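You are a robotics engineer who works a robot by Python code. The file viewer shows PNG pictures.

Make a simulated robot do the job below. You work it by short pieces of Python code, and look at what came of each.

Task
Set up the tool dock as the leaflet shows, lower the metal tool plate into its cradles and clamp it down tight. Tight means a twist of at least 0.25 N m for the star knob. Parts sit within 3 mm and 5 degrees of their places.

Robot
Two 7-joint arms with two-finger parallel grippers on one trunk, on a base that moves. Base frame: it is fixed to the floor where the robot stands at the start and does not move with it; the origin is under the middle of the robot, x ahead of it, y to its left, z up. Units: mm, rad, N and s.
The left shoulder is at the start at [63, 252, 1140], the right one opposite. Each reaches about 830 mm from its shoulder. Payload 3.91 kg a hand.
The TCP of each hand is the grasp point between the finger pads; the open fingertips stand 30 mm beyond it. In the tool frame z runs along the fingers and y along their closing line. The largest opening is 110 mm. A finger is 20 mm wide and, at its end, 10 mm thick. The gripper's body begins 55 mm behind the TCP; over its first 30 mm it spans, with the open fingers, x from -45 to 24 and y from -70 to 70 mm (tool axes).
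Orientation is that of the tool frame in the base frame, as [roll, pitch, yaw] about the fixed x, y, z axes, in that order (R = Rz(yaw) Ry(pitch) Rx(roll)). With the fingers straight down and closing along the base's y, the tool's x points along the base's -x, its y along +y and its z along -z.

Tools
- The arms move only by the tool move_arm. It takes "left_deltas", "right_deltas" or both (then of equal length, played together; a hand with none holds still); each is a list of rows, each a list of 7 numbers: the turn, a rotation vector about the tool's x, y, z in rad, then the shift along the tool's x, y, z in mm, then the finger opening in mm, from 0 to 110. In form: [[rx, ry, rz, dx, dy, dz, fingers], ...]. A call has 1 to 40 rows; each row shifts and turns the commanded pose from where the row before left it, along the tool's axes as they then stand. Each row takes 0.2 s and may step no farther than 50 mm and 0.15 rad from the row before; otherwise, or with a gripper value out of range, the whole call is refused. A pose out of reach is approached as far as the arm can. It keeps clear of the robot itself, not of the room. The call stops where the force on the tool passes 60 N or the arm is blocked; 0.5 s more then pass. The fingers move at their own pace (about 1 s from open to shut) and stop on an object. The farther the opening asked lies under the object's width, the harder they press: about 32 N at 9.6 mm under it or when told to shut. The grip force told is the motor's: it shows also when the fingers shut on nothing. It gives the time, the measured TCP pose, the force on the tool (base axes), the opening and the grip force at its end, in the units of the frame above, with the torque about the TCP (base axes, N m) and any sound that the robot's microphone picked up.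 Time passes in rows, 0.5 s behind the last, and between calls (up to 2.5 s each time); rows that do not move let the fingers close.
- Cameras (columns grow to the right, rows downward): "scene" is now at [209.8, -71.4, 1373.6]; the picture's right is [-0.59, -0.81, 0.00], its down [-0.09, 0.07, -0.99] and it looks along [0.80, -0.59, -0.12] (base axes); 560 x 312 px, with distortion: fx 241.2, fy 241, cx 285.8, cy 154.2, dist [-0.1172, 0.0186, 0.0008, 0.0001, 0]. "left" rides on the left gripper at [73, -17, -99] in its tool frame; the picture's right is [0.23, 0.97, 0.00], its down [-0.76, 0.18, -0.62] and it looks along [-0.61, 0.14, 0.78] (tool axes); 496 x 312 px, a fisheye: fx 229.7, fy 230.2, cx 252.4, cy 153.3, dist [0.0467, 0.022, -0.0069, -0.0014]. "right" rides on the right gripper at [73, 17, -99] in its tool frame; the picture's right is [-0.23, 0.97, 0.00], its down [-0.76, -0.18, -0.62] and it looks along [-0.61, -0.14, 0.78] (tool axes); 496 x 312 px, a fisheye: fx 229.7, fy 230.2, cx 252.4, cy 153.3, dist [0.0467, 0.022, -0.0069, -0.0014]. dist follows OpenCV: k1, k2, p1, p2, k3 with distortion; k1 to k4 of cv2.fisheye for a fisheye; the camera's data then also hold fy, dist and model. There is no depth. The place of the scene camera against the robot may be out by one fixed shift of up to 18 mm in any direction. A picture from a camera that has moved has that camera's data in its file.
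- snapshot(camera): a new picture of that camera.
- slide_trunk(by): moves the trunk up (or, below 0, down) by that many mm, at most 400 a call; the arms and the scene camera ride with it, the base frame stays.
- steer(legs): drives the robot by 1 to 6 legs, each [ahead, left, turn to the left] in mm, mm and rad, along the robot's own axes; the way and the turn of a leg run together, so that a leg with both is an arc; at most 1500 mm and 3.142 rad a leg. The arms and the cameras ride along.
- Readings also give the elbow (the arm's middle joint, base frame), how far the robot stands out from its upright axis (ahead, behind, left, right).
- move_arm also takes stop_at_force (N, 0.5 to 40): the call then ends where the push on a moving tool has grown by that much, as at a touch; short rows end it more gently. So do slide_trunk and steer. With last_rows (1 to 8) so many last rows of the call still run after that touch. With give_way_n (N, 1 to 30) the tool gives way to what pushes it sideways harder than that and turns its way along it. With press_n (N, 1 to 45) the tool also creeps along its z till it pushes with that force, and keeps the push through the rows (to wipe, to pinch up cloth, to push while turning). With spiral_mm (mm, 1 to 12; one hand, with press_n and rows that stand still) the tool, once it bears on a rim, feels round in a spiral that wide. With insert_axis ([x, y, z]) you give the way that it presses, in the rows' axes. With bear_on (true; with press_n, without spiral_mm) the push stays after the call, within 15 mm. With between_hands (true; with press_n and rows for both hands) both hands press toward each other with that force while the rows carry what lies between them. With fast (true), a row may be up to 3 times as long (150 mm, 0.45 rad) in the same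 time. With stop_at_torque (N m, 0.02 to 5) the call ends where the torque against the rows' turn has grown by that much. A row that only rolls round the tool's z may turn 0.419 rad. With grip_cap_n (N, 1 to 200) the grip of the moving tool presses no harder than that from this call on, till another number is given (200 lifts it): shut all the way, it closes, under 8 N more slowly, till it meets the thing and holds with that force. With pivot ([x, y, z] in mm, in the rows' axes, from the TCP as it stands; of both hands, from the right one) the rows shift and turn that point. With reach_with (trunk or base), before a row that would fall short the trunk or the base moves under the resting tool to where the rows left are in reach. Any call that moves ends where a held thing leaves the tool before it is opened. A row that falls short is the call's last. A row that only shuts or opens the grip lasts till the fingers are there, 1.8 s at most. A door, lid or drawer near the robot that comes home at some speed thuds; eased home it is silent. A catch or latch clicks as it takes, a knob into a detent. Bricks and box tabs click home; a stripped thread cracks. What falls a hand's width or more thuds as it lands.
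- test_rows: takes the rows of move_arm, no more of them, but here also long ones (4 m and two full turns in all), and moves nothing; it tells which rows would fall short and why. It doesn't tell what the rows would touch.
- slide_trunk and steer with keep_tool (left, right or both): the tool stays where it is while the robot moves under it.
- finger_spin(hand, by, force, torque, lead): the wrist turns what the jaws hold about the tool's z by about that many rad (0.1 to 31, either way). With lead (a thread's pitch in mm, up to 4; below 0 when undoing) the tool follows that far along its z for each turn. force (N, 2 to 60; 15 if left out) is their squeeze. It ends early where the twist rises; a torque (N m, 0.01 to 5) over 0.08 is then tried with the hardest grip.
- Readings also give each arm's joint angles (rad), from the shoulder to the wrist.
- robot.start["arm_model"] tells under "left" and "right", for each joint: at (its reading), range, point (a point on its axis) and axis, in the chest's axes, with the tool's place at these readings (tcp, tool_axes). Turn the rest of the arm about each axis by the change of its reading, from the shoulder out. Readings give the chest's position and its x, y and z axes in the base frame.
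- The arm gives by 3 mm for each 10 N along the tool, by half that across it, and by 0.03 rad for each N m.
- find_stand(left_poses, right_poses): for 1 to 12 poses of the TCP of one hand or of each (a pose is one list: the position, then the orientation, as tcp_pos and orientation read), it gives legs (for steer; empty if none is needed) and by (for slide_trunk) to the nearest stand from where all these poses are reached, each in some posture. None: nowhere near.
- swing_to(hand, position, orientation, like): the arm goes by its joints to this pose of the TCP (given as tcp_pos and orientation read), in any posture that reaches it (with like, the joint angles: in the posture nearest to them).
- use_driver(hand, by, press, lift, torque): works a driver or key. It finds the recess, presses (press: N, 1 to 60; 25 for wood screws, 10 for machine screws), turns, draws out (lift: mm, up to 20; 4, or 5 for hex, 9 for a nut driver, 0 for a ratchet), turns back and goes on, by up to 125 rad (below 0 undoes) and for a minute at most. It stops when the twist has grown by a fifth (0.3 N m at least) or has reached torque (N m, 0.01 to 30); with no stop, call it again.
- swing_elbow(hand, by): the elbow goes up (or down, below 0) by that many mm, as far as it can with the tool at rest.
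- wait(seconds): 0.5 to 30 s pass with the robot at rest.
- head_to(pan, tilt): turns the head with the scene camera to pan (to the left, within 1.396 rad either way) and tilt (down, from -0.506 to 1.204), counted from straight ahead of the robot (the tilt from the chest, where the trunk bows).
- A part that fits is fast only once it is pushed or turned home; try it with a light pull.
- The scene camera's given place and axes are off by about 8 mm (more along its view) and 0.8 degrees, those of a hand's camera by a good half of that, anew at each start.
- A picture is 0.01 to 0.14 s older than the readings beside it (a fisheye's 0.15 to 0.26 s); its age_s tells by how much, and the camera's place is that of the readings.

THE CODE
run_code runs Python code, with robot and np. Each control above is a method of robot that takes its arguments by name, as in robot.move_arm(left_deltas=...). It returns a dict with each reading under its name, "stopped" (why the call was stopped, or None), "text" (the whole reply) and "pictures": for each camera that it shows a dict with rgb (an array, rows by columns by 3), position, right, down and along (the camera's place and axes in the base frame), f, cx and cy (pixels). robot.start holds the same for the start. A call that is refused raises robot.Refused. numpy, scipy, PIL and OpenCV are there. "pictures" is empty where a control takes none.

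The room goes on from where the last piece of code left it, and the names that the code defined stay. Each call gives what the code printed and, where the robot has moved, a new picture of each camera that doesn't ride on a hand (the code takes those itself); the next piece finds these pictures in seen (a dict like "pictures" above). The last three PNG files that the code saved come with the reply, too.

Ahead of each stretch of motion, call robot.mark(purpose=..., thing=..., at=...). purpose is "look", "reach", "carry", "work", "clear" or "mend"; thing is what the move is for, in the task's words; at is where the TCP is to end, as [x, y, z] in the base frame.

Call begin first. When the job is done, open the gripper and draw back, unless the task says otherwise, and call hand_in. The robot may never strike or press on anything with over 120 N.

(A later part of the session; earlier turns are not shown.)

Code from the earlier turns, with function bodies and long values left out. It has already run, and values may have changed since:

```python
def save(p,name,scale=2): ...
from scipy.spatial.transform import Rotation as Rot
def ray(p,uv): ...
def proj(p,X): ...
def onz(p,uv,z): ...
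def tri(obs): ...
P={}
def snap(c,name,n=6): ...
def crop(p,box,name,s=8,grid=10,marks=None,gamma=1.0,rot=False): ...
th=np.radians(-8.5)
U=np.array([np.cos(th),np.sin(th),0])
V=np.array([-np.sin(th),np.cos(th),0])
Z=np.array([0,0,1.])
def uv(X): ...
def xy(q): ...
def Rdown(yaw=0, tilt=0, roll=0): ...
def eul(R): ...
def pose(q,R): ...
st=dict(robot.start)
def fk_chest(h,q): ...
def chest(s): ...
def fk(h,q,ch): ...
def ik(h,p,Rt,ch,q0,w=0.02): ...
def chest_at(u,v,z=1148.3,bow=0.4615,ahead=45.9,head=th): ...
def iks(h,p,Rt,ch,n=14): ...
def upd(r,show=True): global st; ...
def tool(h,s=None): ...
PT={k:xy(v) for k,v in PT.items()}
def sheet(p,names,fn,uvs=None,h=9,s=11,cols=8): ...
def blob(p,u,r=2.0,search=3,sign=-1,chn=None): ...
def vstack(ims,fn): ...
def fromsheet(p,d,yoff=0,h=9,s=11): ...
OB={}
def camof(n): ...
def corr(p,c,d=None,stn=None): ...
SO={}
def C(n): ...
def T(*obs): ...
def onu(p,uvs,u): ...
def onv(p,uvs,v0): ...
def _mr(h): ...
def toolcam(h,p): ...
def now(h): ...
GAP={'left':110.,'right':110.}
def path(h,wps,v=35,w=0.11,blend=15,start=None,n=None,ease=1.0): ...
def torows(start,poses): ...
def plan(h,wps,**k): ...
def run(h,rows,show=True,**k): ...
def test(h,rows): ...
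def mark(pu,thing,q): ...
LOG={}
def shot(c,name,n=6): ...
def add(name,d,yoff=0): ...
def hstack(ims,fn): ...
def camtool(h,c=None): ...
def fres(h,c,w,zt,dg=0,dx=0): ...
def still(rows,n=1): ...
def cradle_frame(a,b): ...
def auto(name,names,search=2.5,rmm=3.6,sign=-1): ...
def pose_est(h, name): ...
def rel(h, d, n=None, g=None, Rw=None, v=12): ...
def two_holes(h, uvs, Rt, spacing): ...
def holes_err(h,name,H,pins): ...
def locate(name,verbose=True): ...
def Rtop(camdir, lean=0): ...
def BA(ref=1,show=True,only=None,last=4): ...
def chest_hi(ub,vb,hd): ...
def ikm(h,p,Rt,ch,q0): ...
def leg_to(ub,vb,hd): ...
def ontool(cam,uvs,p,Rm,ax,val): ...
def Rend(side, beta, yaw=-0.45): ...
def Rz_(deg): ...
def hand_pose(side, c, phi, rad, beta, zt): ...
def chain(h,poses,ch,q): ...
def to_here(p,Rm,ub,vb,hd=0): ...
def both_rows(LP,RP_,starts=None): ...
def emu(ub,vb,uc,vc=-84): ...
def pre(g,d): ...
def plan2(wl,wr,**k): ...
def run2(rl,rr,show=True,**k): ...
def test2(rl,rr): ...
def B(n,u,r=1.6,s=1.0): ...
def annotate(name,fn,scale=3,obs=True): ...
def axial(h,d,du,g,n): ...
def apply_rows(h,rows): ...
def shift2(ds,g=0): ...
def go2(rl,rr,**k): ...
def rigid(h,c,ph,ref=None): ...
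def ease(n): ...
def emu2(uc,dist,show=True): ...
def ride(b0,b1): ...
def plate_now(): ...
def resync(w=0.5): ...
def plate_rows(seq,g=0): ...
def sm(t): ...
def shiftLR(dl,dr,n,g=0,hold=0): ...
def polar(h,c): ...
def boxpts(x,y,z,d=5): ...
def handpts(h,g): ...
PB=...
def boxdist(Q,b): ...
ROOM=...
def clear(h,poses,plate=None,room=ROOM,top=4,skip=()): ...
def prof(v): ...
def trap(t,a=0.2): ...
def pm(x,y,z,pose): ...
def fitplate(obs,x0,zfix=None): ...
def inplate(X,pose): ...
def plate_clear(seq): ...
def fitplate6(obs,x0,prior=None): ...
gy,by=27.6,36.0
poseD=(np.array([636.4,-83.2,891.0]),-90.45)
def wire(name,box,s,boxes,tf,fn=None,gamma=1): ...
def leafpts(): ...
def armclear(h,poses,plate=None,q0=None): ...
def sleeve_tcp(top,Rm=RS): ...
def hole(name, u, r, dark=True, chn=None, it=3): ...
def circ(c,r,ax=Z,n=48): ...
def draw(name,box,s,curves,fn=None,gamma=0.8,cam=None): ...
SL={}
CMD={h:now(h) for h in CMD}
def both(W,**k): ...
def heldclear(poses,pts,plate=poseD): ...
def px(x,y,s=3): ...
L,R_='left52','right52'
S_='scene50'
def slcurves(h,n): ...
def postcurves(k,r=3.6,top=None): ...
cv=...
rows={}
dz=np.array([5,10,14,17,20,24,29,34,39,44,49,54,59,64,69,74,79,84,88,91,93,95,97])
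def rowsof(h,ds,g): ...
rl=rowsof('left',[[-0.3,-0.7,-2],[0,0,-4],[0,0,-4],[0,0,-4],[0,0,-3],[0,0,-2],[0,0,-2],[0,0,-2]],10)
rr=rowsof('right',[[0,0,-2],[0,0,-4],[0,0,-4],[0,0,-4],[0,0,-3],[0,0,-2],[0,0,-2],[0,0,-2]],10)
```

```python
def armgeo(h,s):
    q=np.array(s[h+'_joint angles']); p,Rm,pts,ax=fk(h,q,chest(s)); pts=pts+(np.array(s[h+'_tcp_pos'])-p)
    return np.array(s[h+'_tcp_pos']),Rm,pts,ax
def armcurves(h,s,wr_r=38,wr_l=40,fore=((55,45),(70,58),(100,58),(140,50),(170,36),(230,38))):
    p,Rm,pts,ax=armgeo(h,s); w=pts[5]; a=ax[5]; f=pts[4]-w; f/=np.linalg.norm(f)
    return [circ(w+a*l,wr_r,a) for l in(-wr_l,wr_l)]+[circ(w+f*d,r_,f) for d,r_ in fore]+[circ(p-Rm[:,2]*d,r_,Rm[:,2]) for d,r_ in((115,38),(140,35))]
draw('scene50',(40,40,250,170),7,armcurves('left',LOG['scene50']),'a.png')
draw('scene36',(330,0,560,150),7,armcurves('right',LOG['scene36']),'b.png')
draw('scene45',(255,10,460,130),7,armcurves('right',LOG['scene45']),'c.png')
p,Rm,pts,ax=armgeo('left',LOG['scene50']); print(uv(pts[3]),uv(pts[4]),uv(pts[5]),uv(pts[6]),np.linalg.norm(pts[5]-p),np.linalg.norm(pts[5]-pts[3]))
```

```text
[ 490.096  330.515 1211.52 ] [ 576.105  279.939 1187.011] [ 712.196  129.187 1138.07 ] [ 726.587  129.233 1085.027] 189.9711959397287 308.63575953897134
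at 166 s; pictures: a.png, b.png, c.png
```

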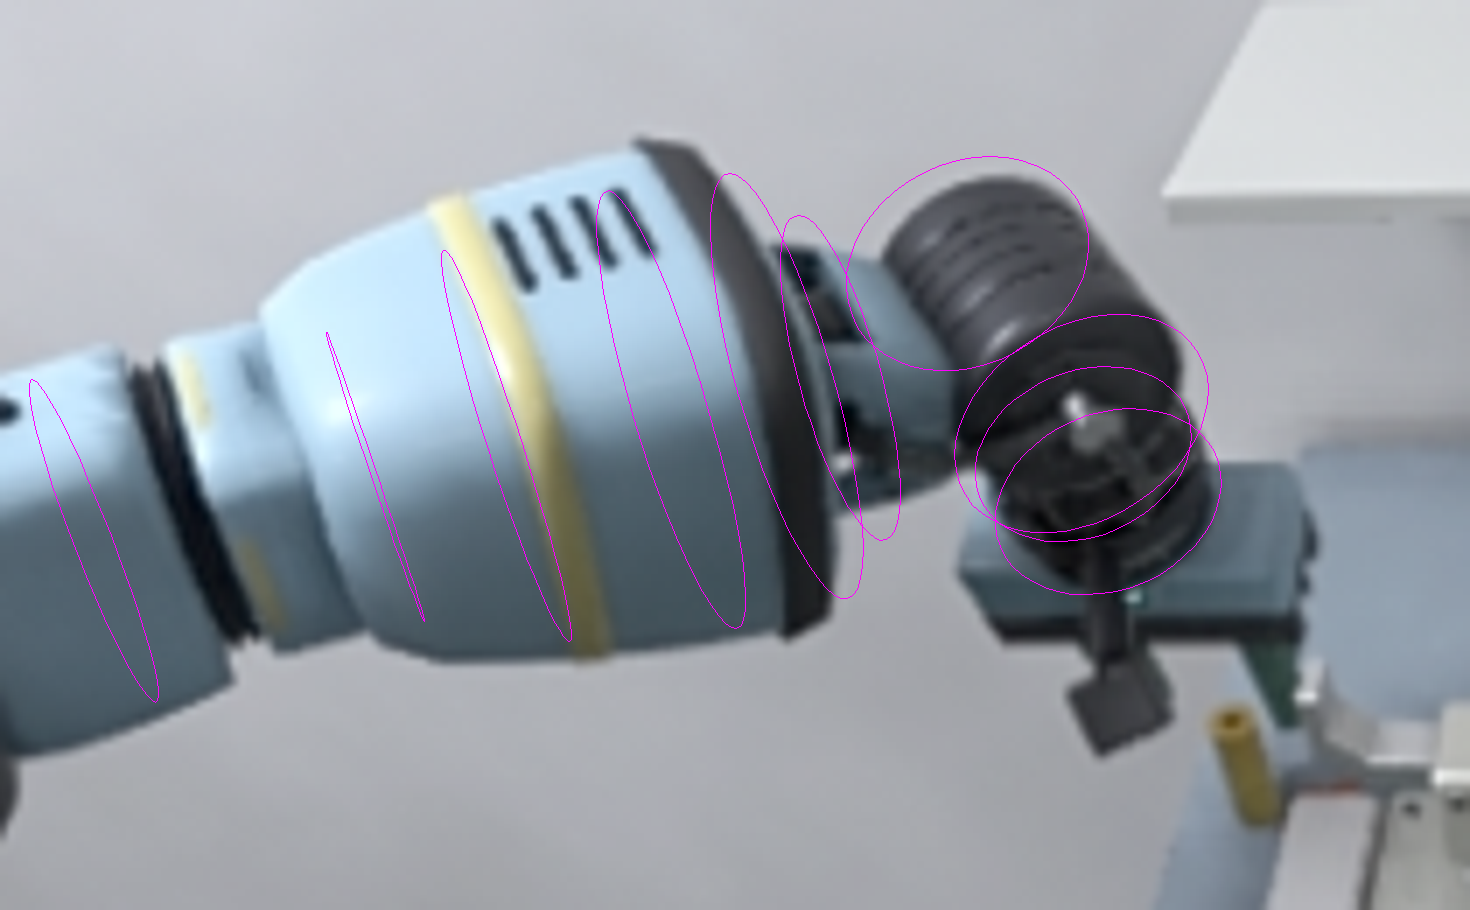

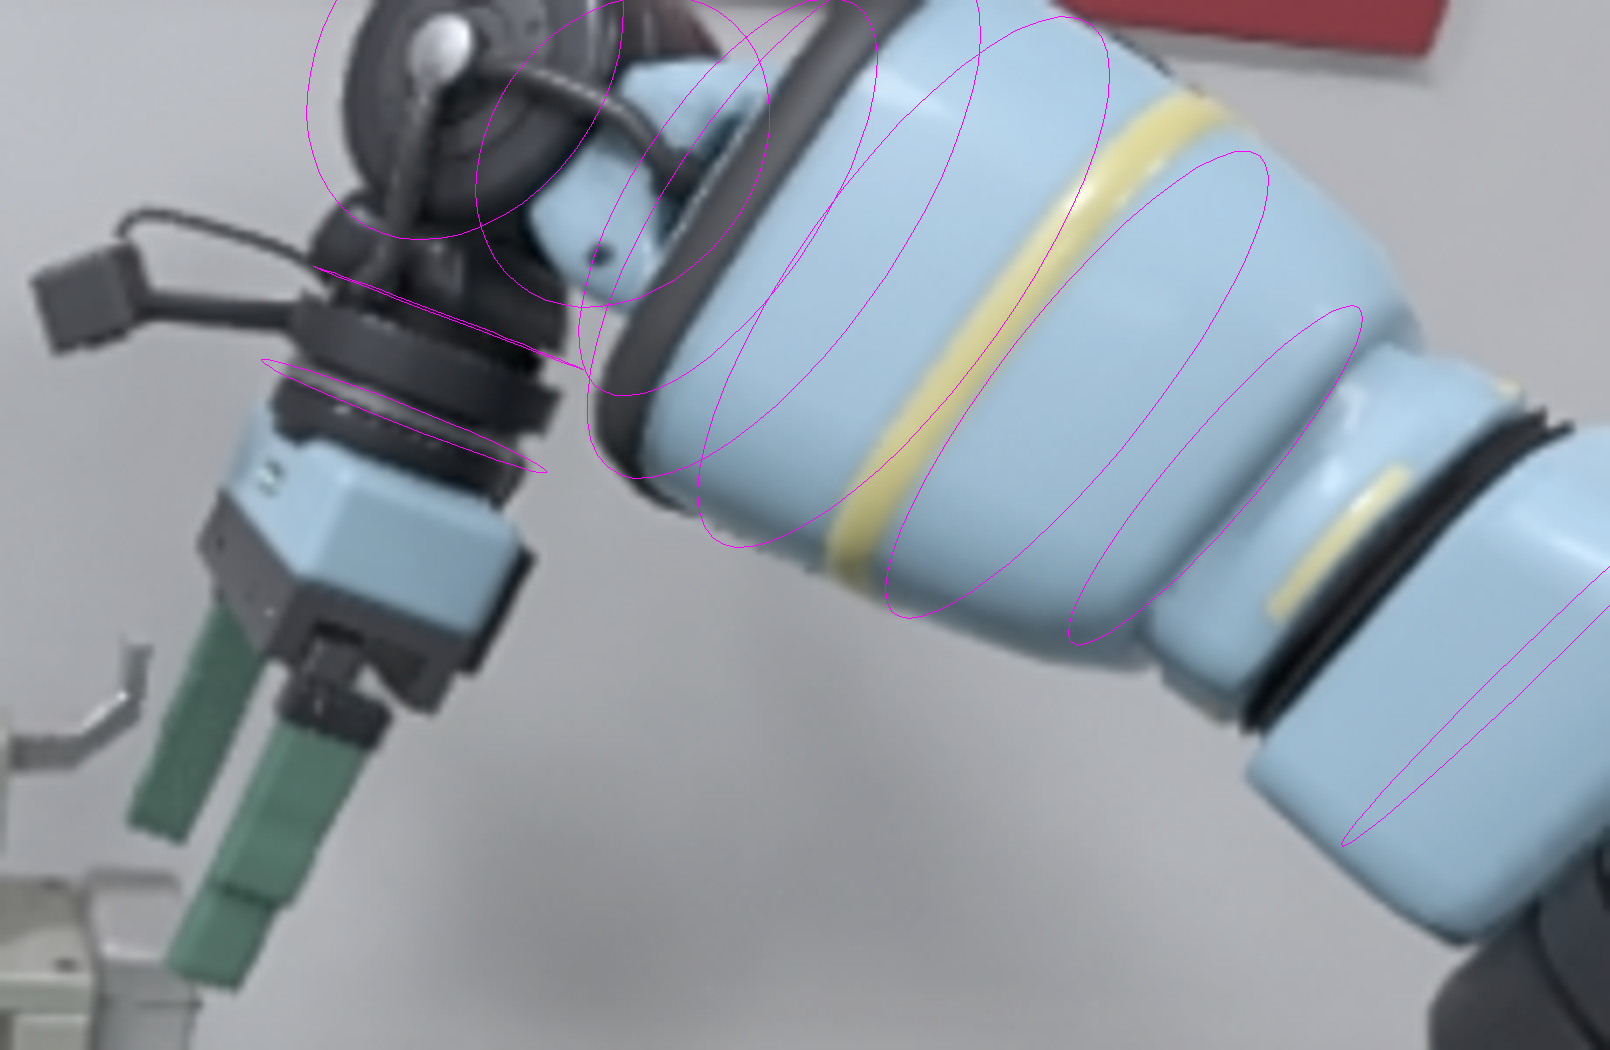

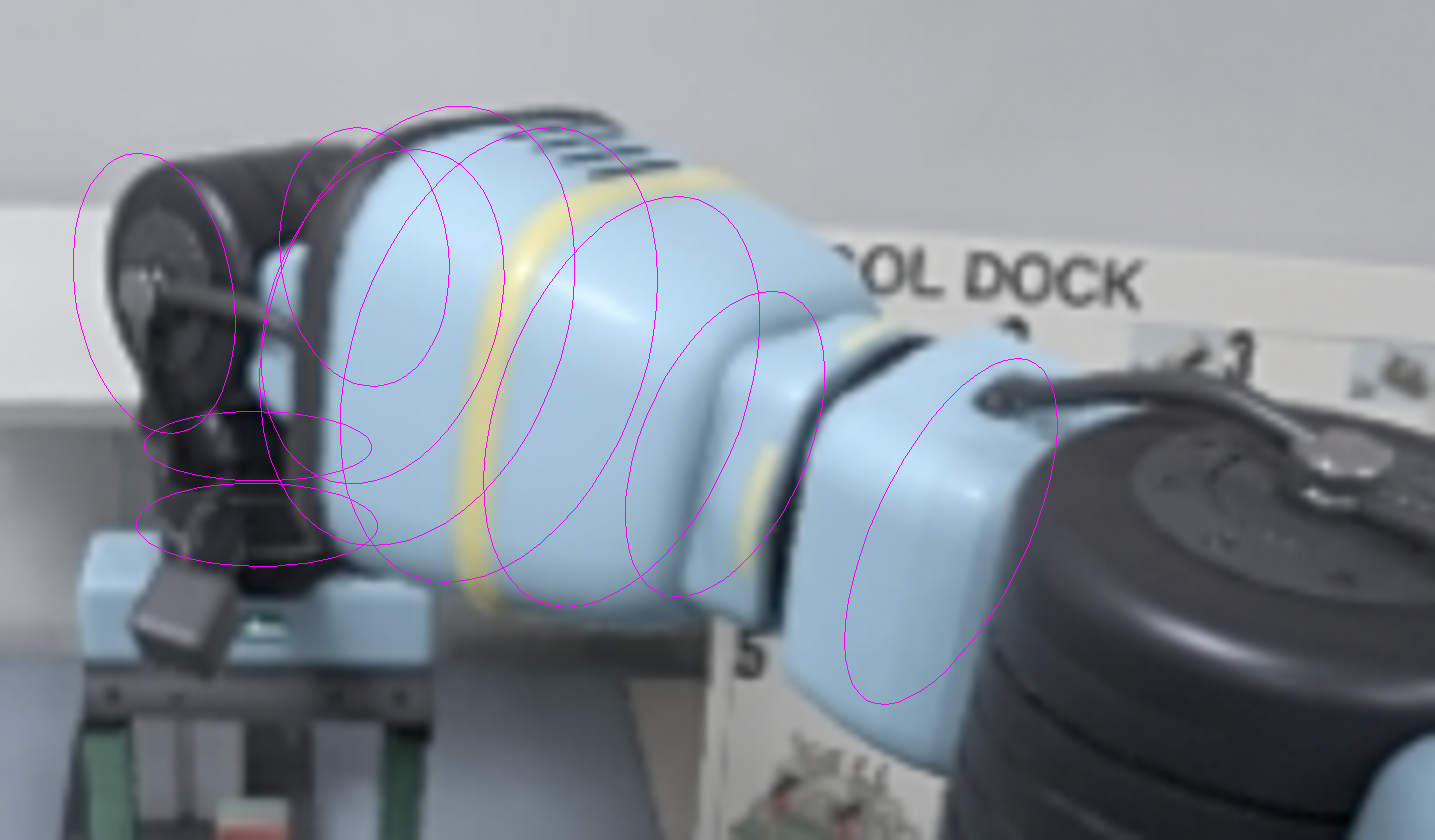

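```python
from scipy.ndimage import gaussian_filter1d
def Rlean(cd,tau): return Rdown(np.radians(cd)+np.pi,-np.radians(tau))
def tippose(x):
    Rm=Rlean(x[3],x[4]); return xy(x[:3])-27*Rm[:,2],Rm,float(x[5])
def params(p,Rm,g,near):
    x=uv(Rm[:,0]); y=uv(Rm[:,1]); cd=np.degrees(np.arctan2(y[1],y[0]))+90; cd+=360*np.round((near-cd)/360)
    return np.r_[uv(p+27*Rm[:,2]),cd,np.degrees(np.arcsin(x[2])),g]
def flow(h,wps,v=32,w=7.2,n=None,start=None,sig=0.7,ramp=(2.0,2.5)):
    # wps: rows of (tip u,v,z, camera direction, lean, gap[, speed of that leg])
    p0,R0=start or CMD[h]; X=np.array([params(p0,R0,GAP[h],wps[0][3])]+[w_[:6] for w_ in wps],float); sp=[w_[6] if len(w_)>6 else v for w_ in wps]
    d=np.diff(X,axis=0); s=np.r_[0,np.cumsum(np.maximum(np.maximum(np.linalg.norm(d[:,:3],axis=1)/sp,np.hypot(d[:,3],d[:,4])/w),1e-3))]
    N=n or int(np.ceil(s[-1]+sum(ramp)/2)); k=np.arange(N)+.5
    vel=np.minimum(1,np.minimum(k/ramp[0]+.1,(N-k)/ramp[1]+.05)); t=np.cumsum(vel)/vel.sum()*s[-1]
    out=[]; E=tippose(X[0]); dR=Rot.from_matrix(R0@E[1].T).as_rotvec()
    for i,x in enumerate(t):
        hw=max(0,min(sig*1.7,x,s[-1]-x)); xs=np.linspace(x-hw,x+hw,15); y=np.array([np.interp(xs,s,X[:,j]).mean() for j in range(6)])
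        p,Rm,g=tippose(y); Q=Rot.from_rotvec(dR*max(0,1-(i+1)/4)).as_matrix(); tip=xy(y[:3]); out.append((tip+Q@(p-tip),Q@Rm,g))
    return out
def flow2(W,**k):
    nn=max(len(flow(h,W[h],**k)) for h in W); return {h:flow(h,W[h],n=nn,**k) for h in W}
def armpts(h,q,ch):
    p,Rm,pts,ax=fk(h,q,ch); w=pts[5]; a=ax[5]; f=pts[4]-w; f/=np.linalg.norm(f)
    return {'wrist':np.vstack([circ(w+a*l,33,a,16) for l in(-37,-18,0,18,37)]+[circ(w+a*l,8,a,4) for l in(-46,46)]+[circ(p-Rm[:,2]*d,38,Rm[:,2],16) for d in(110,125,140)]),
            'fore':np.vstack([circ(w+f*d,r_,f,24) for d,r_ in((45,35),(68,58),(75,67),(100,67),(120,64),(140,61),(170,54),(200,46),(235,50))]+[circ(pts[3]+ax[3]*l,62,ax[3],20) for l in(-50,0,50)])}
def armclear(h,poses,plate=None,q0=None,top=3,ret=False):
    q=np.array(st[h+'_joint angles']) if q0 is None else q0; ch=chest(st); out={}; emax=0; A=[]
    for i,(p,Rm,g) in enumerate(poses):
        q,e,a=ik(h,p,Rm,ch,q); emax=max(emax,e); ap=armpts(h,q,ch); A.append(ap)
        for pn,Wd in ap.items():
            Wu=np.c_[Wd@U,Wd@V,Wd[:,2]]; c,a=plate; a=np.radians(a); D=Wu-c; L=np.c_[D[:,0]*np.cos(a)+D[:,1]*np.sin(a),-D[:,0]*np.sin(a)+D[:,1]*np.cos(a),D[:,2]]
            for k,Q,b in [(k,Wu,b) for k,b in ROOM.items()]+[(k,L,b) for k,b in PB.items()]:
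                d=boxdist(Q,b)
                if (pn,k) not in out or d<out[(pn,k)][0]: out[(pn,k)]=(round(float(d)),i)
    print(' arm',h,sorted([(v,k) for k,v in out.items()])[:top],'q',q.round(2),'elbow',uv(fk(h,q,ch)[2][3]).round(),'err',round(emax,1)); return (q,A) if ret else q
_hp=handpts
def handpts(h,g):
    d=_hp(h,g); d.pop('wrist'); return d
ROOM.update(knL=((731,773),(69,111),(860,887)),knR=((770,812),(-241,-199),(860,887)),table=((462,1025),(-900,165),(800,861)),slvL=((515,536),(-5,16),(860,930)),slvR=((514,534),(-181,-160),(860,930)))
def bar(m,e):
    m,e=uv(PT[m]),uv(PT[e]); return m,np.degrees(np.arctan2(*(m-e)[[1,0]]))
mL,aL=bar('bLm','bLe'); mR,aR=bar('bRm','bRe'); aR%=360; print(mL,aL,mR,aR)
TL,TR=35,22
def dirv(a): return np.array([np.cos(np.radians(a)),np.sin(np.radians(a)),0])
def bargrip(m,a,tau): return np.r_[(m+dirv(a)*2*tau/35)[:2],862.7+9.5*np.sin(np.radians(tau))]
gBL,gBR=bargrip(mL,aL,TL),bargrip(mR,aR,TR); print(gBL,gBR)
GAP['left']=GAP['right']=40; resync(1.0)
tl=params(*CMD['left'],40,-180); tr=params(*CMD['right'],40,180); print(tl,tr)
W={'left':[[tl[0]-14,tl[1],962,-180,-15,40,20],[520,75,978,-160,-3,44],[640,125,972,-115,22,48],[765,112,935,aL,TL,50],[808,55,893,aL,TL,50],list((gBL-dirv(aL)*85)[:2])+[878,aL,TL,50],list((gBL-dirv(aL)*58)[:2])+[876,aL,TL,50,20]],
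   'right':[[tr[0]-14,tr[1],962,180,-15,40,20],[530,-265,975,182,-5,44],[640,-350,945,aR,TR-4,46],list((gBR-dirv(aR)*14)[:2])+[gBR[2]+35,aR,TR,46],list((gBR-dirv(aR)*9)[:2])+[gBR[2]+22,aR,TR,46,15]]}
PP=flow2(W)
qs={}
for h,g,a,tau in [('left',gBL,aL,TL),('right',gBR,aR,TR)]:
    ext=[tippose(np.r_[g-dirv(a)*d+[0,0,z],a,tau,48]) for d,z in ((30,6),(10,4),(0,0))] if h=='left' else [tippose(np.r_[g,a,tau,46])]
    clear(h,PP[h]+ext,poseD,top=7,skip=[('finger','table')]); qs[h]=armclear(h,PP[h]+ext,poseD)
rl,rr=[torows(CMD[h],PP[h]) for h in W]
for r_ in (rl,rr): print(np.linalg.norm(np.array(r_)[:,3:6],axis=1).round(0),np.linalg.norm(np.array(r_)[:,:3],axis=1).max())
ok=test2(rl,rr)
```

```text
[ 805.261 -105.784  873.385] -92.93275997087026 [ 675.474 -357.022  873.311] 186.83852730944335
[ 805.158 -107.781  868.149] [ 674.226 -357.172  866.259]
[ 528.321    5.626  908.027 -180.158  -15.049   40.   ] [ 529.205 -170.408  906.171  179.937  -15.051   40.   ]
left [((3.2, 10), ('body', 'horn')), ((5.4, 3), ('finger', 'stL')), ((7.6, 10), ('finger', 'hblk')), ((8.0, 20), ('finger', 'knL')), ((9.3, 0), ('finger', 'slvL')), ((14.6, 19), ('cam', 'shelf')), ((16.0, 26), ('body', 'column'))]
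 arm left [((-7, 28), ('fore', 'horn')), ((8, 28), ('fore', 'hbody')), ((9, 22), ('wrist', 'shelf'))] q [ 1.41 -0.15 -1.42  0.19 -1.19  1.11 -1.5 ] elbow [ 507.   92. 1145.] err 11.8
right [((5.0, 5), ('finger', 'stR')), ((9.4, 1), ('finger', 'slvR')), ((25.6, 13), ('body', 'pf1')), ((28.9, 13), ('body', 'pbody')), ((31.7, 14), ('finger', 'pblk')), ((31.8, 0), ('finger', 'crR')), ((32.8, 26), ('body', 'crR'))]
 arm right [((74, 14), ('wrist', 'pf1')), ((80, 23), ('wrist', 'shelf')), ((90, 0), ('wrist', 'pbody'))] q [ 1.56  0.52 -1.85  1.05 -1.37  1.52 -2.74] elbow [ 498. -471. 1186.] err 0.0
[ 7. 17. 18. 16. 19. 22. 19. 18. 19. 19. 19. 19. 19. 21. 25. 30. 31. 29. 29. 31. 30. 30. 30. 26. 13.  5.] 0.12352618226505044
[ 4.  9. 11. 11. 10. 10. 12. 15. 18. 18. 17. 17. 17. 18. 19. 19. 19. 18. 18. 17. 17. 16. 14. 13.  5.  2.] 0.0509754296225429
26 rows: left hand would fall short: row 23, 24, 26 (row 23: the arm is stretched; short by 10.0 mm and 0.0 rad; the last pose is in reach with the trunk moved by -100.0 mm; with reach_with the robot looks for a place from which the rows are in reach)
at 166 s; pictures: scene
```

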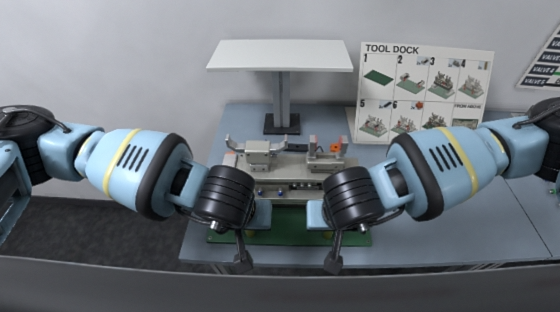

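```python
def chest_for(ub,vb,hd):
    b=st['robot x, y, heading']; c,Cx=chest(st); Q=Rot.from_euler('z',th+np.radians(hd)-b[2]).as_matrix()
    return xy([ub,vb,0])+Q@(c-np.array([b[0],b[1],0])),Q@Cx
def armclear(h,poses,plate=poseD,q0=None,top=3,ret=False,ch=None,show=True):
    q=np.array(st[h+'_joint angles']) if q0 is None else q0; ch=ch or chest(st); out={}; emax=0; A=[]
    for i,(p,Rm,g) in enumerate(poses):
        q,e,a=ik(h,p,Rm,ch,q); emax=max(emax,e); ap=armpts(h,q,ch); A.append(ap)
        for pn,Wd in ap.items():
            Wu=np.c_[Wd@U,Wd@V,Wd[:,2]]; c,a=plate; a=np.radians(a); D=Wu-c; L=np.c_[D[:,0]*np.cos(a)+D[:,1]*np.sin(a),-D[:,0]*np.sin(a)+D[:,1]*np.cos(a),D[:,2]]
            for k,Q,b in [(k,Wu,b) for k,b in ROOM.items()]+[(k,L,b) for k,b in PB.items()]:
                d=boxdist(Q,b)
                if (pn,k) not in out or d<out[(pn,k)][0]: out[(pn,k)]=(round(float(d)),i)
    if show: print(' arm',h,sorted([(v,k) for k,v in out.items()])[:top],'q',q.round(2),'elbow',uv(fk(h,q,ch)[2][3]).round(),'err',round(emax,1))
    return (q,A) if ret else q
def emutest(h,X,stand):
    ps=[tippose(np.array(x,float)) for x in X]; ps=[to_here(p,Rm,*stand)+(g,) for p,Rm,g in ps]
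    o='right' if h=='left' else 'left'
    p,Rm=to_here(*tippose(np.array([620,-400 if h=='left' else 260,1050,180,-10,40.]))[:2],*stand)
    rows={h+'_deltas':torows(CMD[h],ps),o+'_deltas':torows(CMD[o],[(p,Rm,40)]*len(ps))}
    return robot.test_rows(**rows)['text'][:230]
TL=34; gBL=bargrip(mL,aL,TL)
XL=[[520,75,1000,-170,-10,44],[640,135,985,-115,22,48],[765,112,935,aL,TL,50],[808,55,893,aL,TL,50],list(gBL)+[aL,TL,50],[808,55,893,aL,TL,50],[640,135,985,-60,TL,48],[556,5,985,0,TL,20],[556,5,935,0,TL,20]]
XR=[[530,-265,1000,182,-5,44],list(gBR)+[aR,TR,46],[620,-340,985,100,TR,20],[554,-171,985,0,TR,20],[554,-171,935,0,TR,20]]
for stand in [(230,-20,-8),(240,-20,0),(230,0,-12),(220,-30,-12),(250,-40,-5)]:
    print(stand); ch=chest_for(*stand)
    armclear('left',[tippose(np.array(x,float)) for x in XL[:5]],ch=ch); print('   ',emutest('left',XL,stand)); print('   ',emutest('right',XR,stand))
```

```text
(230, -20, -8)
 arm left [((21, 3), ('wrist', 'shelf')), ((25, 4), ('fore', 'shelf')), ((43, 4), ('fore', 'horn'))] q [ 1.39  0.18 -1.54  0.85 -1.31  0.93 -1.01] elbow [ 593.  214. 1133.] err 2.1
    left hand would fall short: row 8 (row 8: joint 4 at its end (1 is at the shoulder); short by 98.0 mm and 0.611 rad; another posture of the arm reaches the last pose; with reach_with the robot looks for a place from which the rows
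    every row is in reach
(240, -20, 0)
 arm left [((21, 3), ('wrist', 'shelf')), ((22, 4), ('fore', 'horn')), ((31, 4), ('fore', 'hose'))] q [ 1.37 -0.08 -1.46  0.57 -1.33  1.03 -1.17] elbow [ 562.  175. 1131.] err 0.0
    every row is in reach
    right hand would fall short: row 4 (row 4: joint 4 at its end (1 is at the shoulder); short by 49.0 mm and 0.436 rad; another posture of the arm reaches the last pose; with reach_with the robot looks for a place from which the row
(230, 0, -12)
 arm left [((17, 4), ('fore', 'shelf')), ((22, 3), ('wrist', 'shelf')), ((48, 4), ('wrist', 'column'))] q [ 1.39  0.25 -1.56  0.93 -1.33  0.89 -0.92] elbow [ 611.  231. 1135.] err 3.5
    left hand would fall short: row 8, 9 (row 8: joint 4 at its end (1 is at the shoulder); short by 121.0 mm and 0.75 rad; another posture of the arm reaches the last pose; with reach_with the robot looks for a place from which the r
    every row is in reach
(220, -30, -12)
 arm left [((19, 4), ('fore', 'shelf')), ((21, 3), ('wrist', 'shelf')), ((48, 4), ('fore', 'horn'))] q [ 1.41  0.31 -1.6   0.95 -1.25  0.88 -0.98] elbow [ 603.  221. 1142.] err 9.8
    left hand would fall short: row 1, 8, 9 (row 1: joint 4 at its end (1 is at the shoulder); short by 14.0 mm and 0.035 rad; another posture of the arm reaches the last pose; with reach_with the robot looks for a place from which th
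    every row is in reach
(250, -40, -5)
 arm left [((21, 3), ('wrist', 'shelf')), ((21, 4), ('fore', 'shelf')), ((46, 4), ('fore', 'horn'))] q [ 1.39  0.21 -1.58  0.96 -1.31  0.91 -0.98] elbow [ 601.  221. 1135.] err 10.8
    left hand would fall short: row 1, 8, 9 (row 1: joint 4 at its end (1 is at the shoulder); short by 16.0 mm and 0.035 rad; another posture of the arm reaches the last pose; with reach_with the robot looks for a place from which th
    every row is in reach
at 166 s; pictures: scene
```

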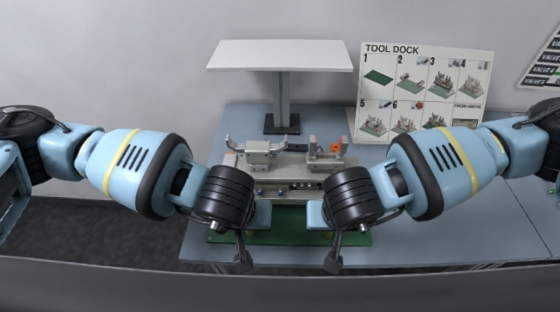

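```python
standB=(248,-40,-4)
W={'left':[[tl[0]-16,tl[1],968,-180,-15,40,20],[515,70,985,-165,-5,44],[565,135,985,-135,12,48],[650,142,975,-100,28,50]],
   'right':[[tr[0]-16,tr[1],968,180,-15,40,20],[520,-262,982,184,-3,44],[565,-345,972,188,10,46],[610,-365,962,191,20,46]]}
PP=flow2(W)
for h in W: clear(h,PP[h],poseD,top=4); armclear(h,PP[h])
b=np.array(st['robot x, y, heading']); tb=np.r_[xy([standB[0],standB[1],0])[:2],th+np.radians(standB[2])]
def ridden(pose,b0,b1):
    Q=Rot.from_euler('z',b1[2]-b0[2]).as_matrix(); return (np.r_[b1[:2],0]+Q@(pose[0]-np.r_[b0[:2],0]),Q@pose[1],pose[2])
for h in W:
    ps=[ridden(PP[h][-1],b,b+(tb-b)*a) for a in np.linspace(0,1,6)]; print(params(*ps[-1],0).round()); clear(h,ps,poseD,top=3)
rl,rr=[torows(CMD[h],PP[h]) for h in W]
for r_ in (rl,rr): print(np.linalg.norm(np.array(r_)[:,3:6],axis=1).round(0),np.linalg.norm(np.array(r_)[:,:3],axis=1).max())
ok=test2(rl,rr)
```

```text
left [((9.3, 0), ('finger', 'slvL')), ((9.5, 3), ('finger', 'stL')), ((23.8, 8), ('body', 'horn')), ((35.6, 0), ('finger', 'crL'))]
 arm left [((79, 8), ('wrist', 'horn')), ((91, 0), ('wrist', 'hbody')), ((94, 0), ('fore', 'horn'))] q [ 1.55  0.93 -1.54  1.64 -1.25  1.22 -1.13] elbow [ 418.  420. 1207.] err 0.0
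right [((9.4, 1), ('finger', 'slvR')), ((9.7, 5), ('finger', 'stR')), ((32.1, 0), ('finger', 'crR')), ((35.0, 0), ('finger', 'board'))]
 arm right [((91, 0), ('wrist', 'pbody')), ((93, 0), ('fore', 'pf1')), ((96, 0), ('wrist', 'bridge'))] q [ 1.76  0.79 -1.83  1.6  -1.37  1.6  -2.54] elbow [ 457. -547. 1244.] err 0.0
[ 728.  148.  975. -104.   28.   50.]
left [((56.0, 5), ('body', 'shelf')), ((62.9, 0), ('finger', 'hblk')), ((73.0, 0), ('finger', 'crL'))]
[ 649. -355.  962. -173.   20.   46.]
right [((57.7, 0), ('body', 'pblk')), ((74.0, 5), ('finger', 'crR')), ((75.3, 5), ('finger', 'pblk'))]
[ 7. 17. 19. 17. 20. 24. 21. 19. 18. 18. 18. 16. 16. 16. 16. 15. 10.  4.] 0.12285447759132165
[ 5. 11. 13. 13. 12. 13. 16. 21. 21. 21. 21. 21. 22. 21. 21. 22. 15.  6.] 0.0701616635913504
18 rows: every row is in reach
at 166 s; pictures: scene
```

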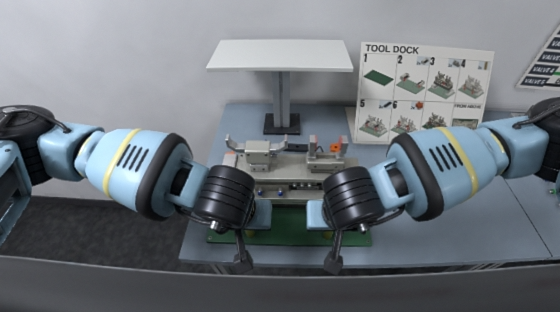

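```python
mark('clear','brass sleeves',uv(PP['left'][3][0]))
op=[[0,0,0,0,0,0,40]]
r=go2(op+rl,op+rr)
if not r['stopped']:
    mark('reach','black bars',gBL+[0,15,22])
    b0=np.array(st['robot x, y, heading']); r=upd(robot.steer(legs=[leg_to(*standB)])); CUR=5; SO[5]=SO[4].copy()
    b1=np.array(st['robot x, y, heading']); print(uv([b1[0],b1[1],0]),np.degrees(b1[2]-th))
    CMD={h:now(h) for h in CMD}
    shot('scene','scene55'); shot('left','left55'); shot('right','right55')
    save(P['left55'],'a.png',2); save(P['right55'],'b.png',2); save(P['scene55'],'c.png',3)
```

```text
t 170.2 stopped: None
  >> left joints allow a turn about the tool's z of: [1.92, -4.538]
  >> right joints allow a turn about the tool's z of: [5.585, -0.349]
  left uvz [650.8 155.  999. ] F [-0.3  0.2 -0.9] T [-0.    0.02  0.01] gap 50.3 grip 0.1 q [ 1.53  0.93 -1.52  1.64 -1.27  1.23 -1.13]
  right uvz [ 618.9 -362.6  987.4] F [-0.1 -0.2 -0.5] T [-0.01 -0.02 -0.01] gap 45.4 grip 0.1 q [ 1.75  0.78 -1.83  1.6  -1.37  1.6  -2.54]
t 171.9 stopped: None
  left uvz [729.9 160.  999.6] F [ 0.4 -0.8  0.1] T [-0.02  0.03 -0.01] gap 50.3 grip 0.1 q [ 1.53  0.93 -1.52  1.64 -1.27  1.23 -1.13]
  right uvz [ 657.3 -354.2  987. ] F [ 0.4 -0.6 -0.7] T [ 0.02 -0.02 -0.01] gap 45.4 grip 0.0 q [ 1.75  0.78 -1.83  1.6  -1.37  1.6  -2.54]
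[245.866 -43.739   0.   ] -4.1050714928781105
at 172 s; pictures: scene, a.png, b.png, c.png
```

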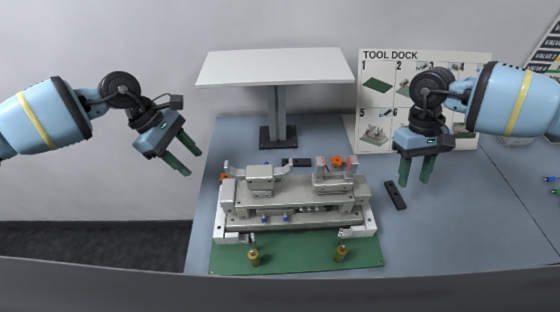

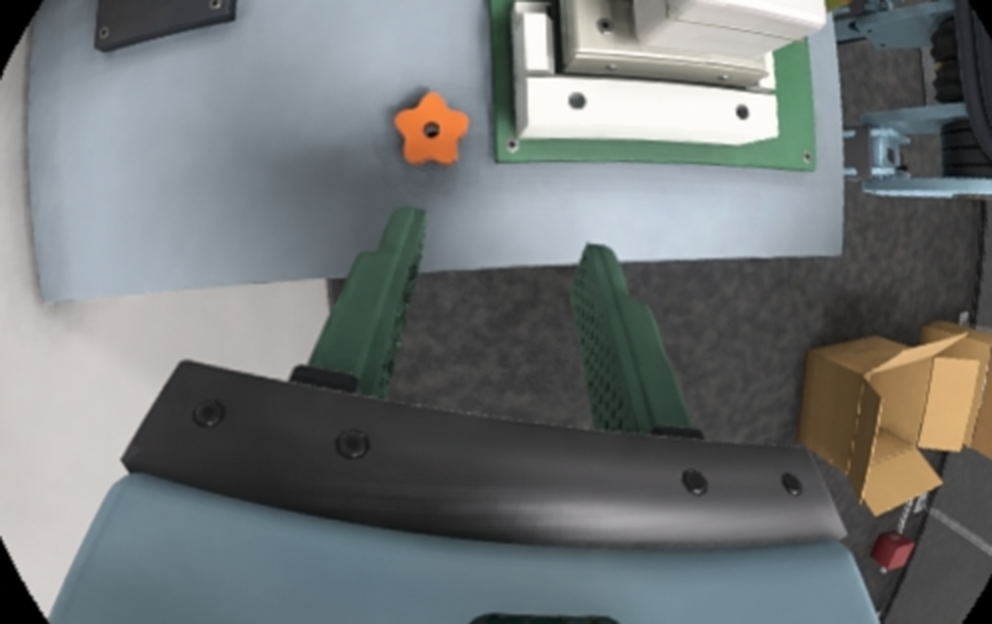

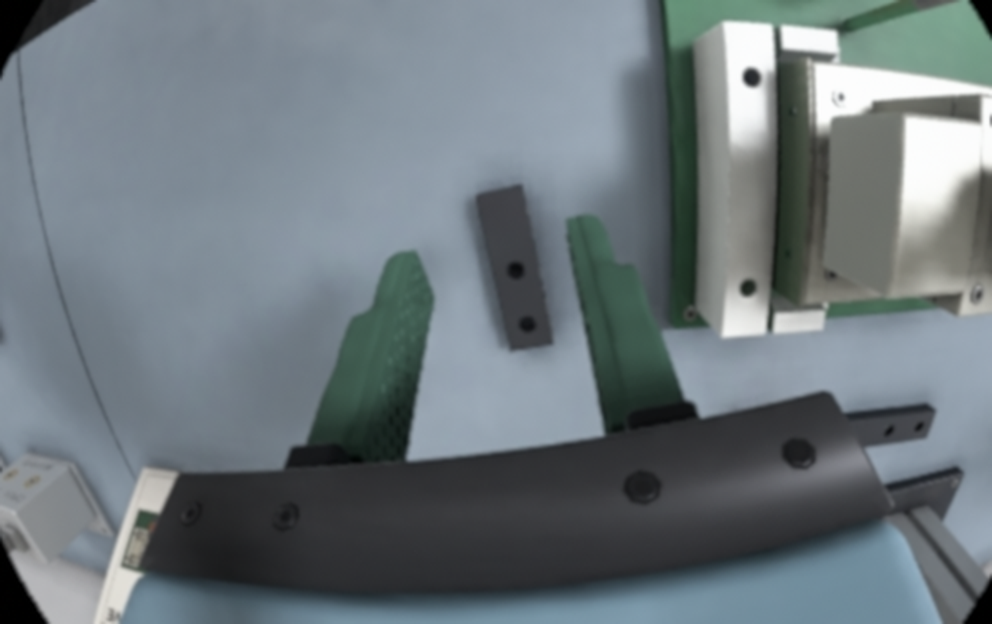

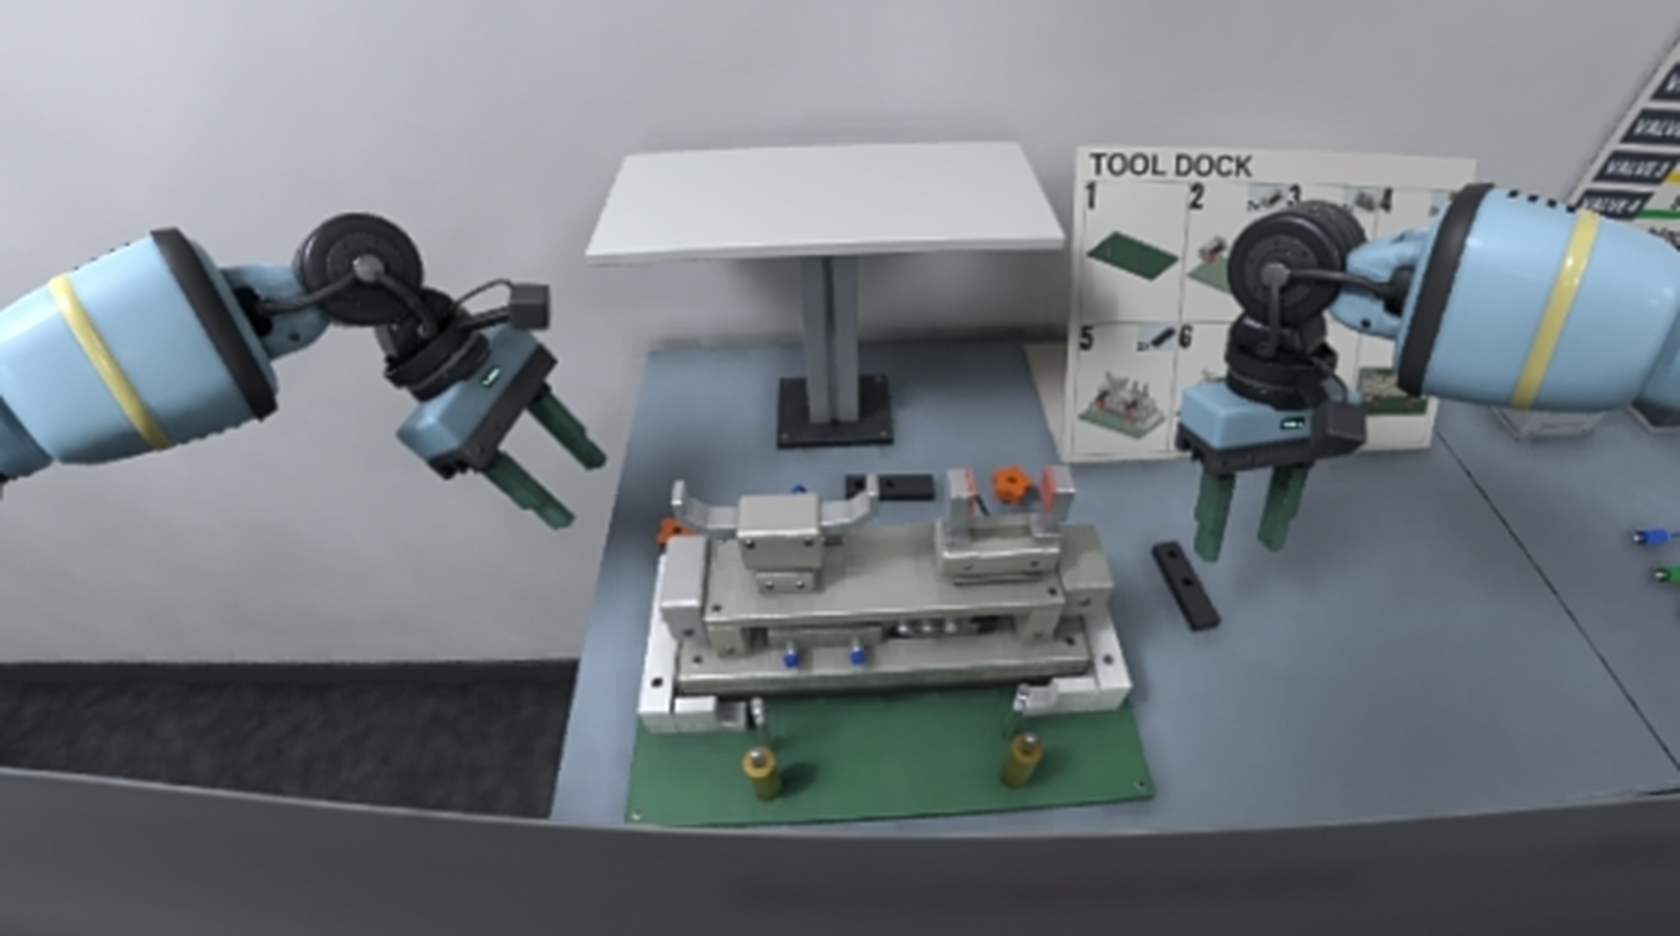

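```python
auto('scene55',['dLn','dRn','bRm','knR','PgL','PgR','PbL','PbR'],search=2.0)
auto('left55',['dLn','dLf','knL2'],search=5); OB['left55']['knL2']=hole('left55',OB['left55']['knL2'],3.5); OB['left55']['dLf']=hole('left55',OB['left55']['dLf'],4); OB['left55']['wNL']=blob(P['left55'],px(807,157,2),1.0,1)
auto('right55',['dRn','dRf','bRm','bRe','bLm','bLe'],search=4)
for k in ['dRn','dRf','bRm','bRe']: OB['right55'][k]=hole('right55',OB['right55'][k],4)
BA(only=['bLm','bLe','bRm','bRe','knL2','knR'],last=3)
wire('scene55',(185,40,365,160),8,[ROOM['shelf'],ROOM['column'],ROOM['foot']],lambda l:xy(l),'a.png')
mL,aL=bar('bLm','bLe'); mR,aR=bar('bRm','bRe'); aR%=360; gBL,gBR=bargrip(mL,aL,TL),bargrip(mR,aR,TR)
CMD={h:pose_est(h,h+'55') for h in CMD}
W={'left':[[778,118,940,aL,TL,50],[808,52,893,aL,TL,50],list((gBL-dirv(aL)*95)[:2])+[879,aL,TL,50],list((gBL-dirv(aL)*62)[:2])+[877,aL,TL,50,20]],
   'right':[list((gBR-dirv(aR)*12)[:2])+[gBR[2]+38,aR,TR,46],list((gBR-dirv(aR)*8)[:2])+[gBR[2]+22,aR,TR,46,15]]}
PP=flow2(W,v=26)
for h,g,a,tau in [('left',gBL,aL,TL),('right',gBR,aR,TR)]:
    ext=[tippose(np.r_[g-dirv(a)*d+[0,0,z],a,tau,48]) for d,z in ((30,6),(10,4),(0,0))] if h=='left' else [tippose(np.r_[g,a,tau,46])]
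    clear(h,PP[h]+ext,poseD,top=6,skip=[('finger','table')]); qs[h]=armclear(h,PP[h]+ext,poseD)
rl,rr=[torows(CMD[h],PP[h]) for h in W]
for r_ in (rl,rr): print(np.linalg.norm(np.array(r_)[:,3:6],axis=1).round(0),np.linalg.norm(np.array(r_)[:,:3],axis=1).max())
ok=test2(torows(CMD['left'],PP['left']+[tippose(np.r_[gBL,aL,TL,48])]),torows(CMD['right'],PP['right']+[tippose(np.r_[gBR,aR,TR,48])]))
```

```text
left [ 1.166 -1.468 -2.246] [ 0.385 -0.006  0.311]
right [ 2.419 -6.327  4.086] [-0.163  0.217 -0.081]
scene [ 3.008 11.034 -5.72 ] [ 0.498 -0.811 -0.459]
{0: (array([0.423, 0.639]), np.float64(-0.05)), 2: (array([-0.274,  0.115]), np.float64(0.01)), 3: (array([-0.456,  1.639]), np.float64(-0.01)), 4: (array([-0.047, -0.032]), np.float64(0.02)), 5: (array([ 0.4  , -0.037]), np.float64(-0.0)), 1: (array([0., 0.]), np.float64(0.0))} finger [ 9.446 27.308  0.377]
scene55 rms 0.09 [ 0.216  0.069 -0.507] [ 0.019  0.004 -0.   ] []
left55 rms 0.13 [ 0.647 -0.536 -1.083] [-0.019 -0.032 -0.   ] []
right55 rms 0.08 [-0.828  0.468 -0.646] [-0.018  0.065  0.07 ] []
knR [ 790.8 -219.9  887.1] [0.4 0.3 0.6]
bLm [ 805.3 -105.8  873.4] [0.4 0.3 0.6]
bLe [806.9 -75.8 873.5] [0.4 0.3 0.6]
bRm [ 675.5 -357.   873.3] [0.4 0.4 0.6]
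bRe [ 705.3 -353.4  873.5] [0.4 0.4 0.6]
knL2 [751.7  89.7 887.1] [0.4 0.3 0.6]
left [((6.1, 6), ('finger', 'knL')), ((9.5, 4), ('cam', 'shelf')), ((15.9, 13), ('body', 'column')), ((20.5, 10), ('finger', 'foot')), ((35.8, 10), ('body', 'knL')), ((38.2, 15), ('body', 'hose'))]
 arm left [((11, 7), ('wrist', 'shelf')), ((22, 14), ('fore', 'shelf')), ((43, 15), ('fore', 'horn'))] q [ 1.38  0.17 -1.56  0.9  -1.31  0.94 -1.02] elbow [ 592.  213. 1133.] err 0.0
right [((32.8, 13), ('body', 'crR')), ((43.7, 13), ('finger', 'board')), ((49.5, 13), ('body', 'pblk')), ((52.7, 13), ('finger', 'crR')), ((54.0, 13), ('body', 'base')), ((57.2, 13), ('body', 'board'))]
 arm right [((82, 9), ('wrist', 'shelf')), ((92, 13), ('wrist', 'pblk')), ((97, 13), ('wrist', 'crR'))] q [ 1.58  0.63 -1.87  1.29 -1.42  1.49 -2.69] elbow [ 510. -486. 1194.] err 0.0
[ 8. 20. 23. 22. 23. 24. 23. 23. 23. 22. 20. 12.  5.] 0.07142114705319728
[3. 8. 9. 9. 9. 8. 8. 7. 7. 7. 5. 3. 1.] 0.004578284664798011
14 rows: every row is in reach
at 172 s; pictures: scene, a.png
```

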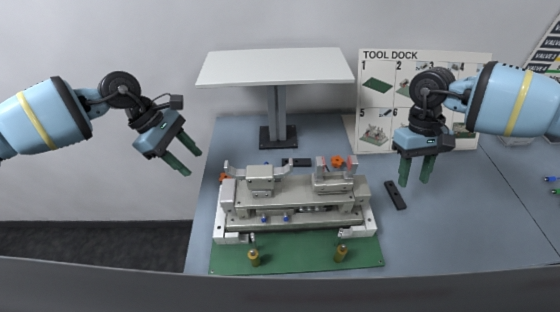

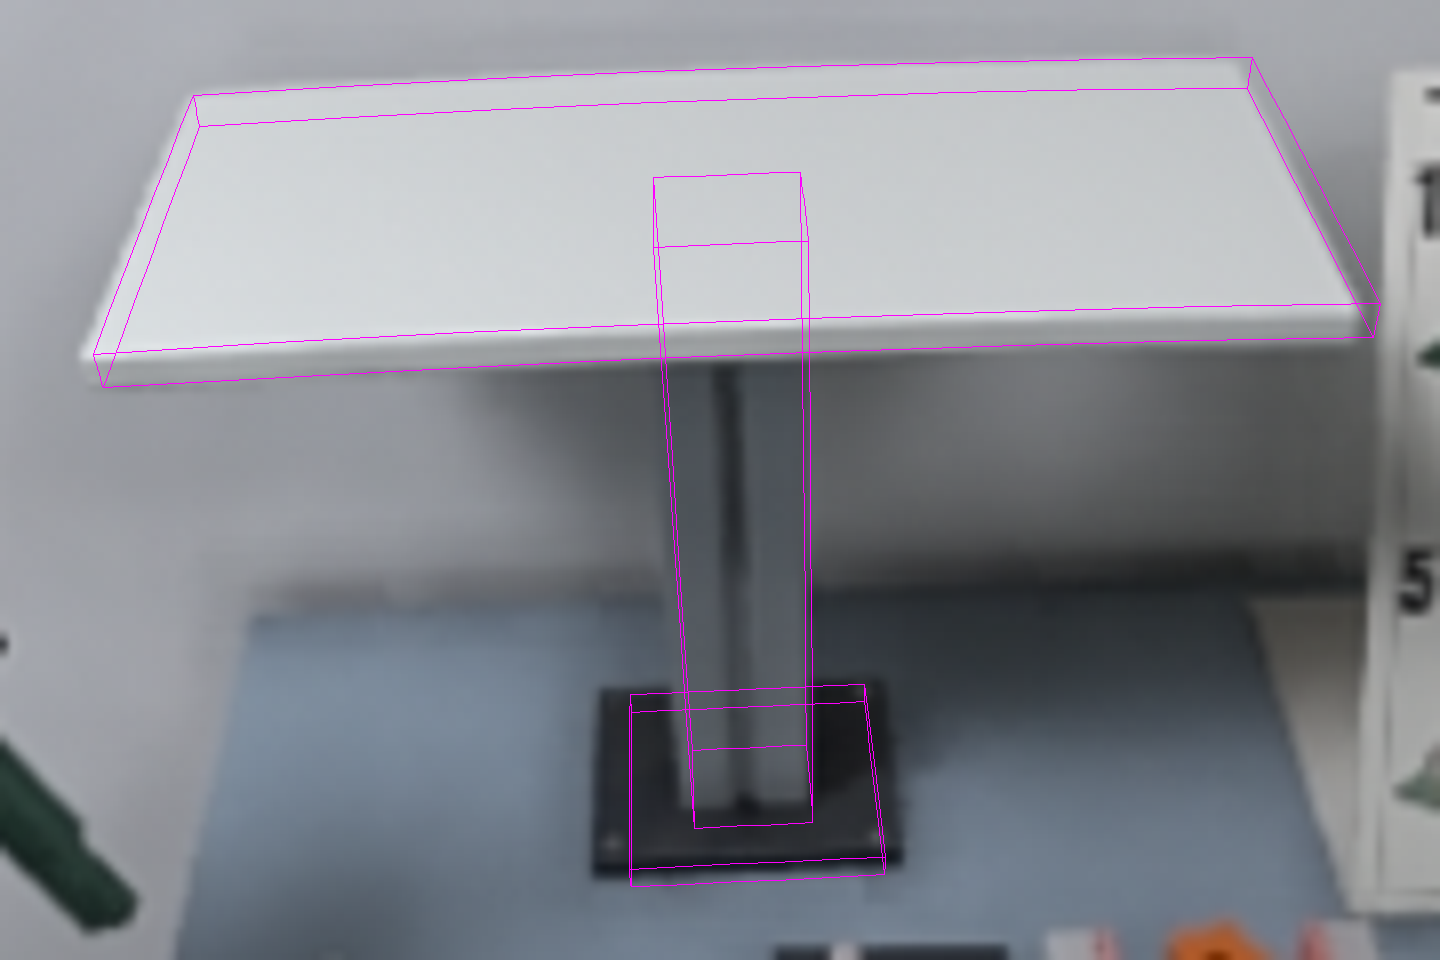

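```python
ROOM.update(shelf=((832,997),(-237,126),(1110.5,1122)),foot=((868,968),(-116,7),(860,870)),column=((895,942),(-82,-30),(860,1112)))
W['left']=[[785,146,938,aL,TL,46],[814,122,902,aL,TL,44],[814,75,896,aL,TL,44],[812,45,877,aL,TL,44],list((gBL-dirv(aL)*62)[:2])+[875,aL,TL,46,24]]
PP=flow2(W,v=26)
for h,g,a,tau in [('left',gBL,aL,TL)]:
    ext=[tippose(np.r_[g-dirv(a)*d+[0,0,z],a,tau,46]) for d,z in ((30,6),(10,4),(0,0))]
    clear(h,PP[h]+ext,poseD,top=6,skip=[('finger','table')]); qs[h]=armclear(h,PP[h]+ext,poseD)
rl,rr=[torows(CMD[h],PP[h]) for h in W]
ok=test2(rl,rr)
```

```text
left [((8.3, 7), ('finger', 'knL')), ((10.0, 4), ('cam', 'shelf')), ((15.7, 16), ('body', 'column')), ((25.0, 10), ('finger', 'foot')), ((31.8, 10), ('body', 'knL')), ((38.2, 16), ('body', 'hose'))]
 arm left [((15, 9), ('wrist', 'shelf')), ((21, 14), ('fore', 'shelf')), ((43, 16), ('fore', 'horn'))] q [ 1.39  0.17 -1.57  0.9  -1.3   0.93 -1.02] elbow [ 592.  213. 1134.] err 0.0
14 rows: every row is in reach
at 172 s; pictures: scene
```

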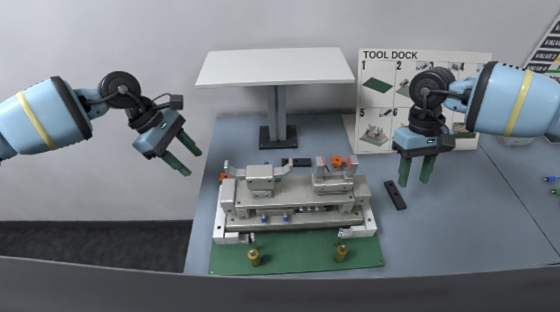

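```python
W['left'][0]=[783,148,932,aL,TL,46]; W['left'][1]=[814,128,901,aL,TL,44]
PP=flow2(W,v=22,sig=0.5); rl,rr=[torows(CMD[h],PP[h]) for h in W]
r=go2(still(rl),still(rr))
shot('scene','scene56'); shot('left','left56'); shot('right','right56')
save(P['left56'],'a.png',3); save(P['right56'],'b.png',3); save(P['scene56'],'c.png',3)
```

```text
t 175.5 stopped: None
  >> left joints allow a turn about the tool's z of: [1.92, -4.538]
  >> right joints allow a turn about the tool's z of: [5.76, -0.175]
  left uvz [808.  -28.9 897.1] F [-0.1 -0.3 -0.3] T [-0.02 -0.02  0.02] gap 46.1 grip 0.1 q [ 1.4   0.35 -1.56  1.06 -1.3   0.95 -1.02]
  right uvz [ 692.6 -354.5  913.6] F [-0.2  0.6  0.6] T [-0.03 -0.    0.  ] gap 45.4 grip 0.1 q [ 1.61  0.63 -1.84  1.3  -1.4   1.54 -2.68]
at 176 s; pictures: scene, a.png, b.png, c.png
```

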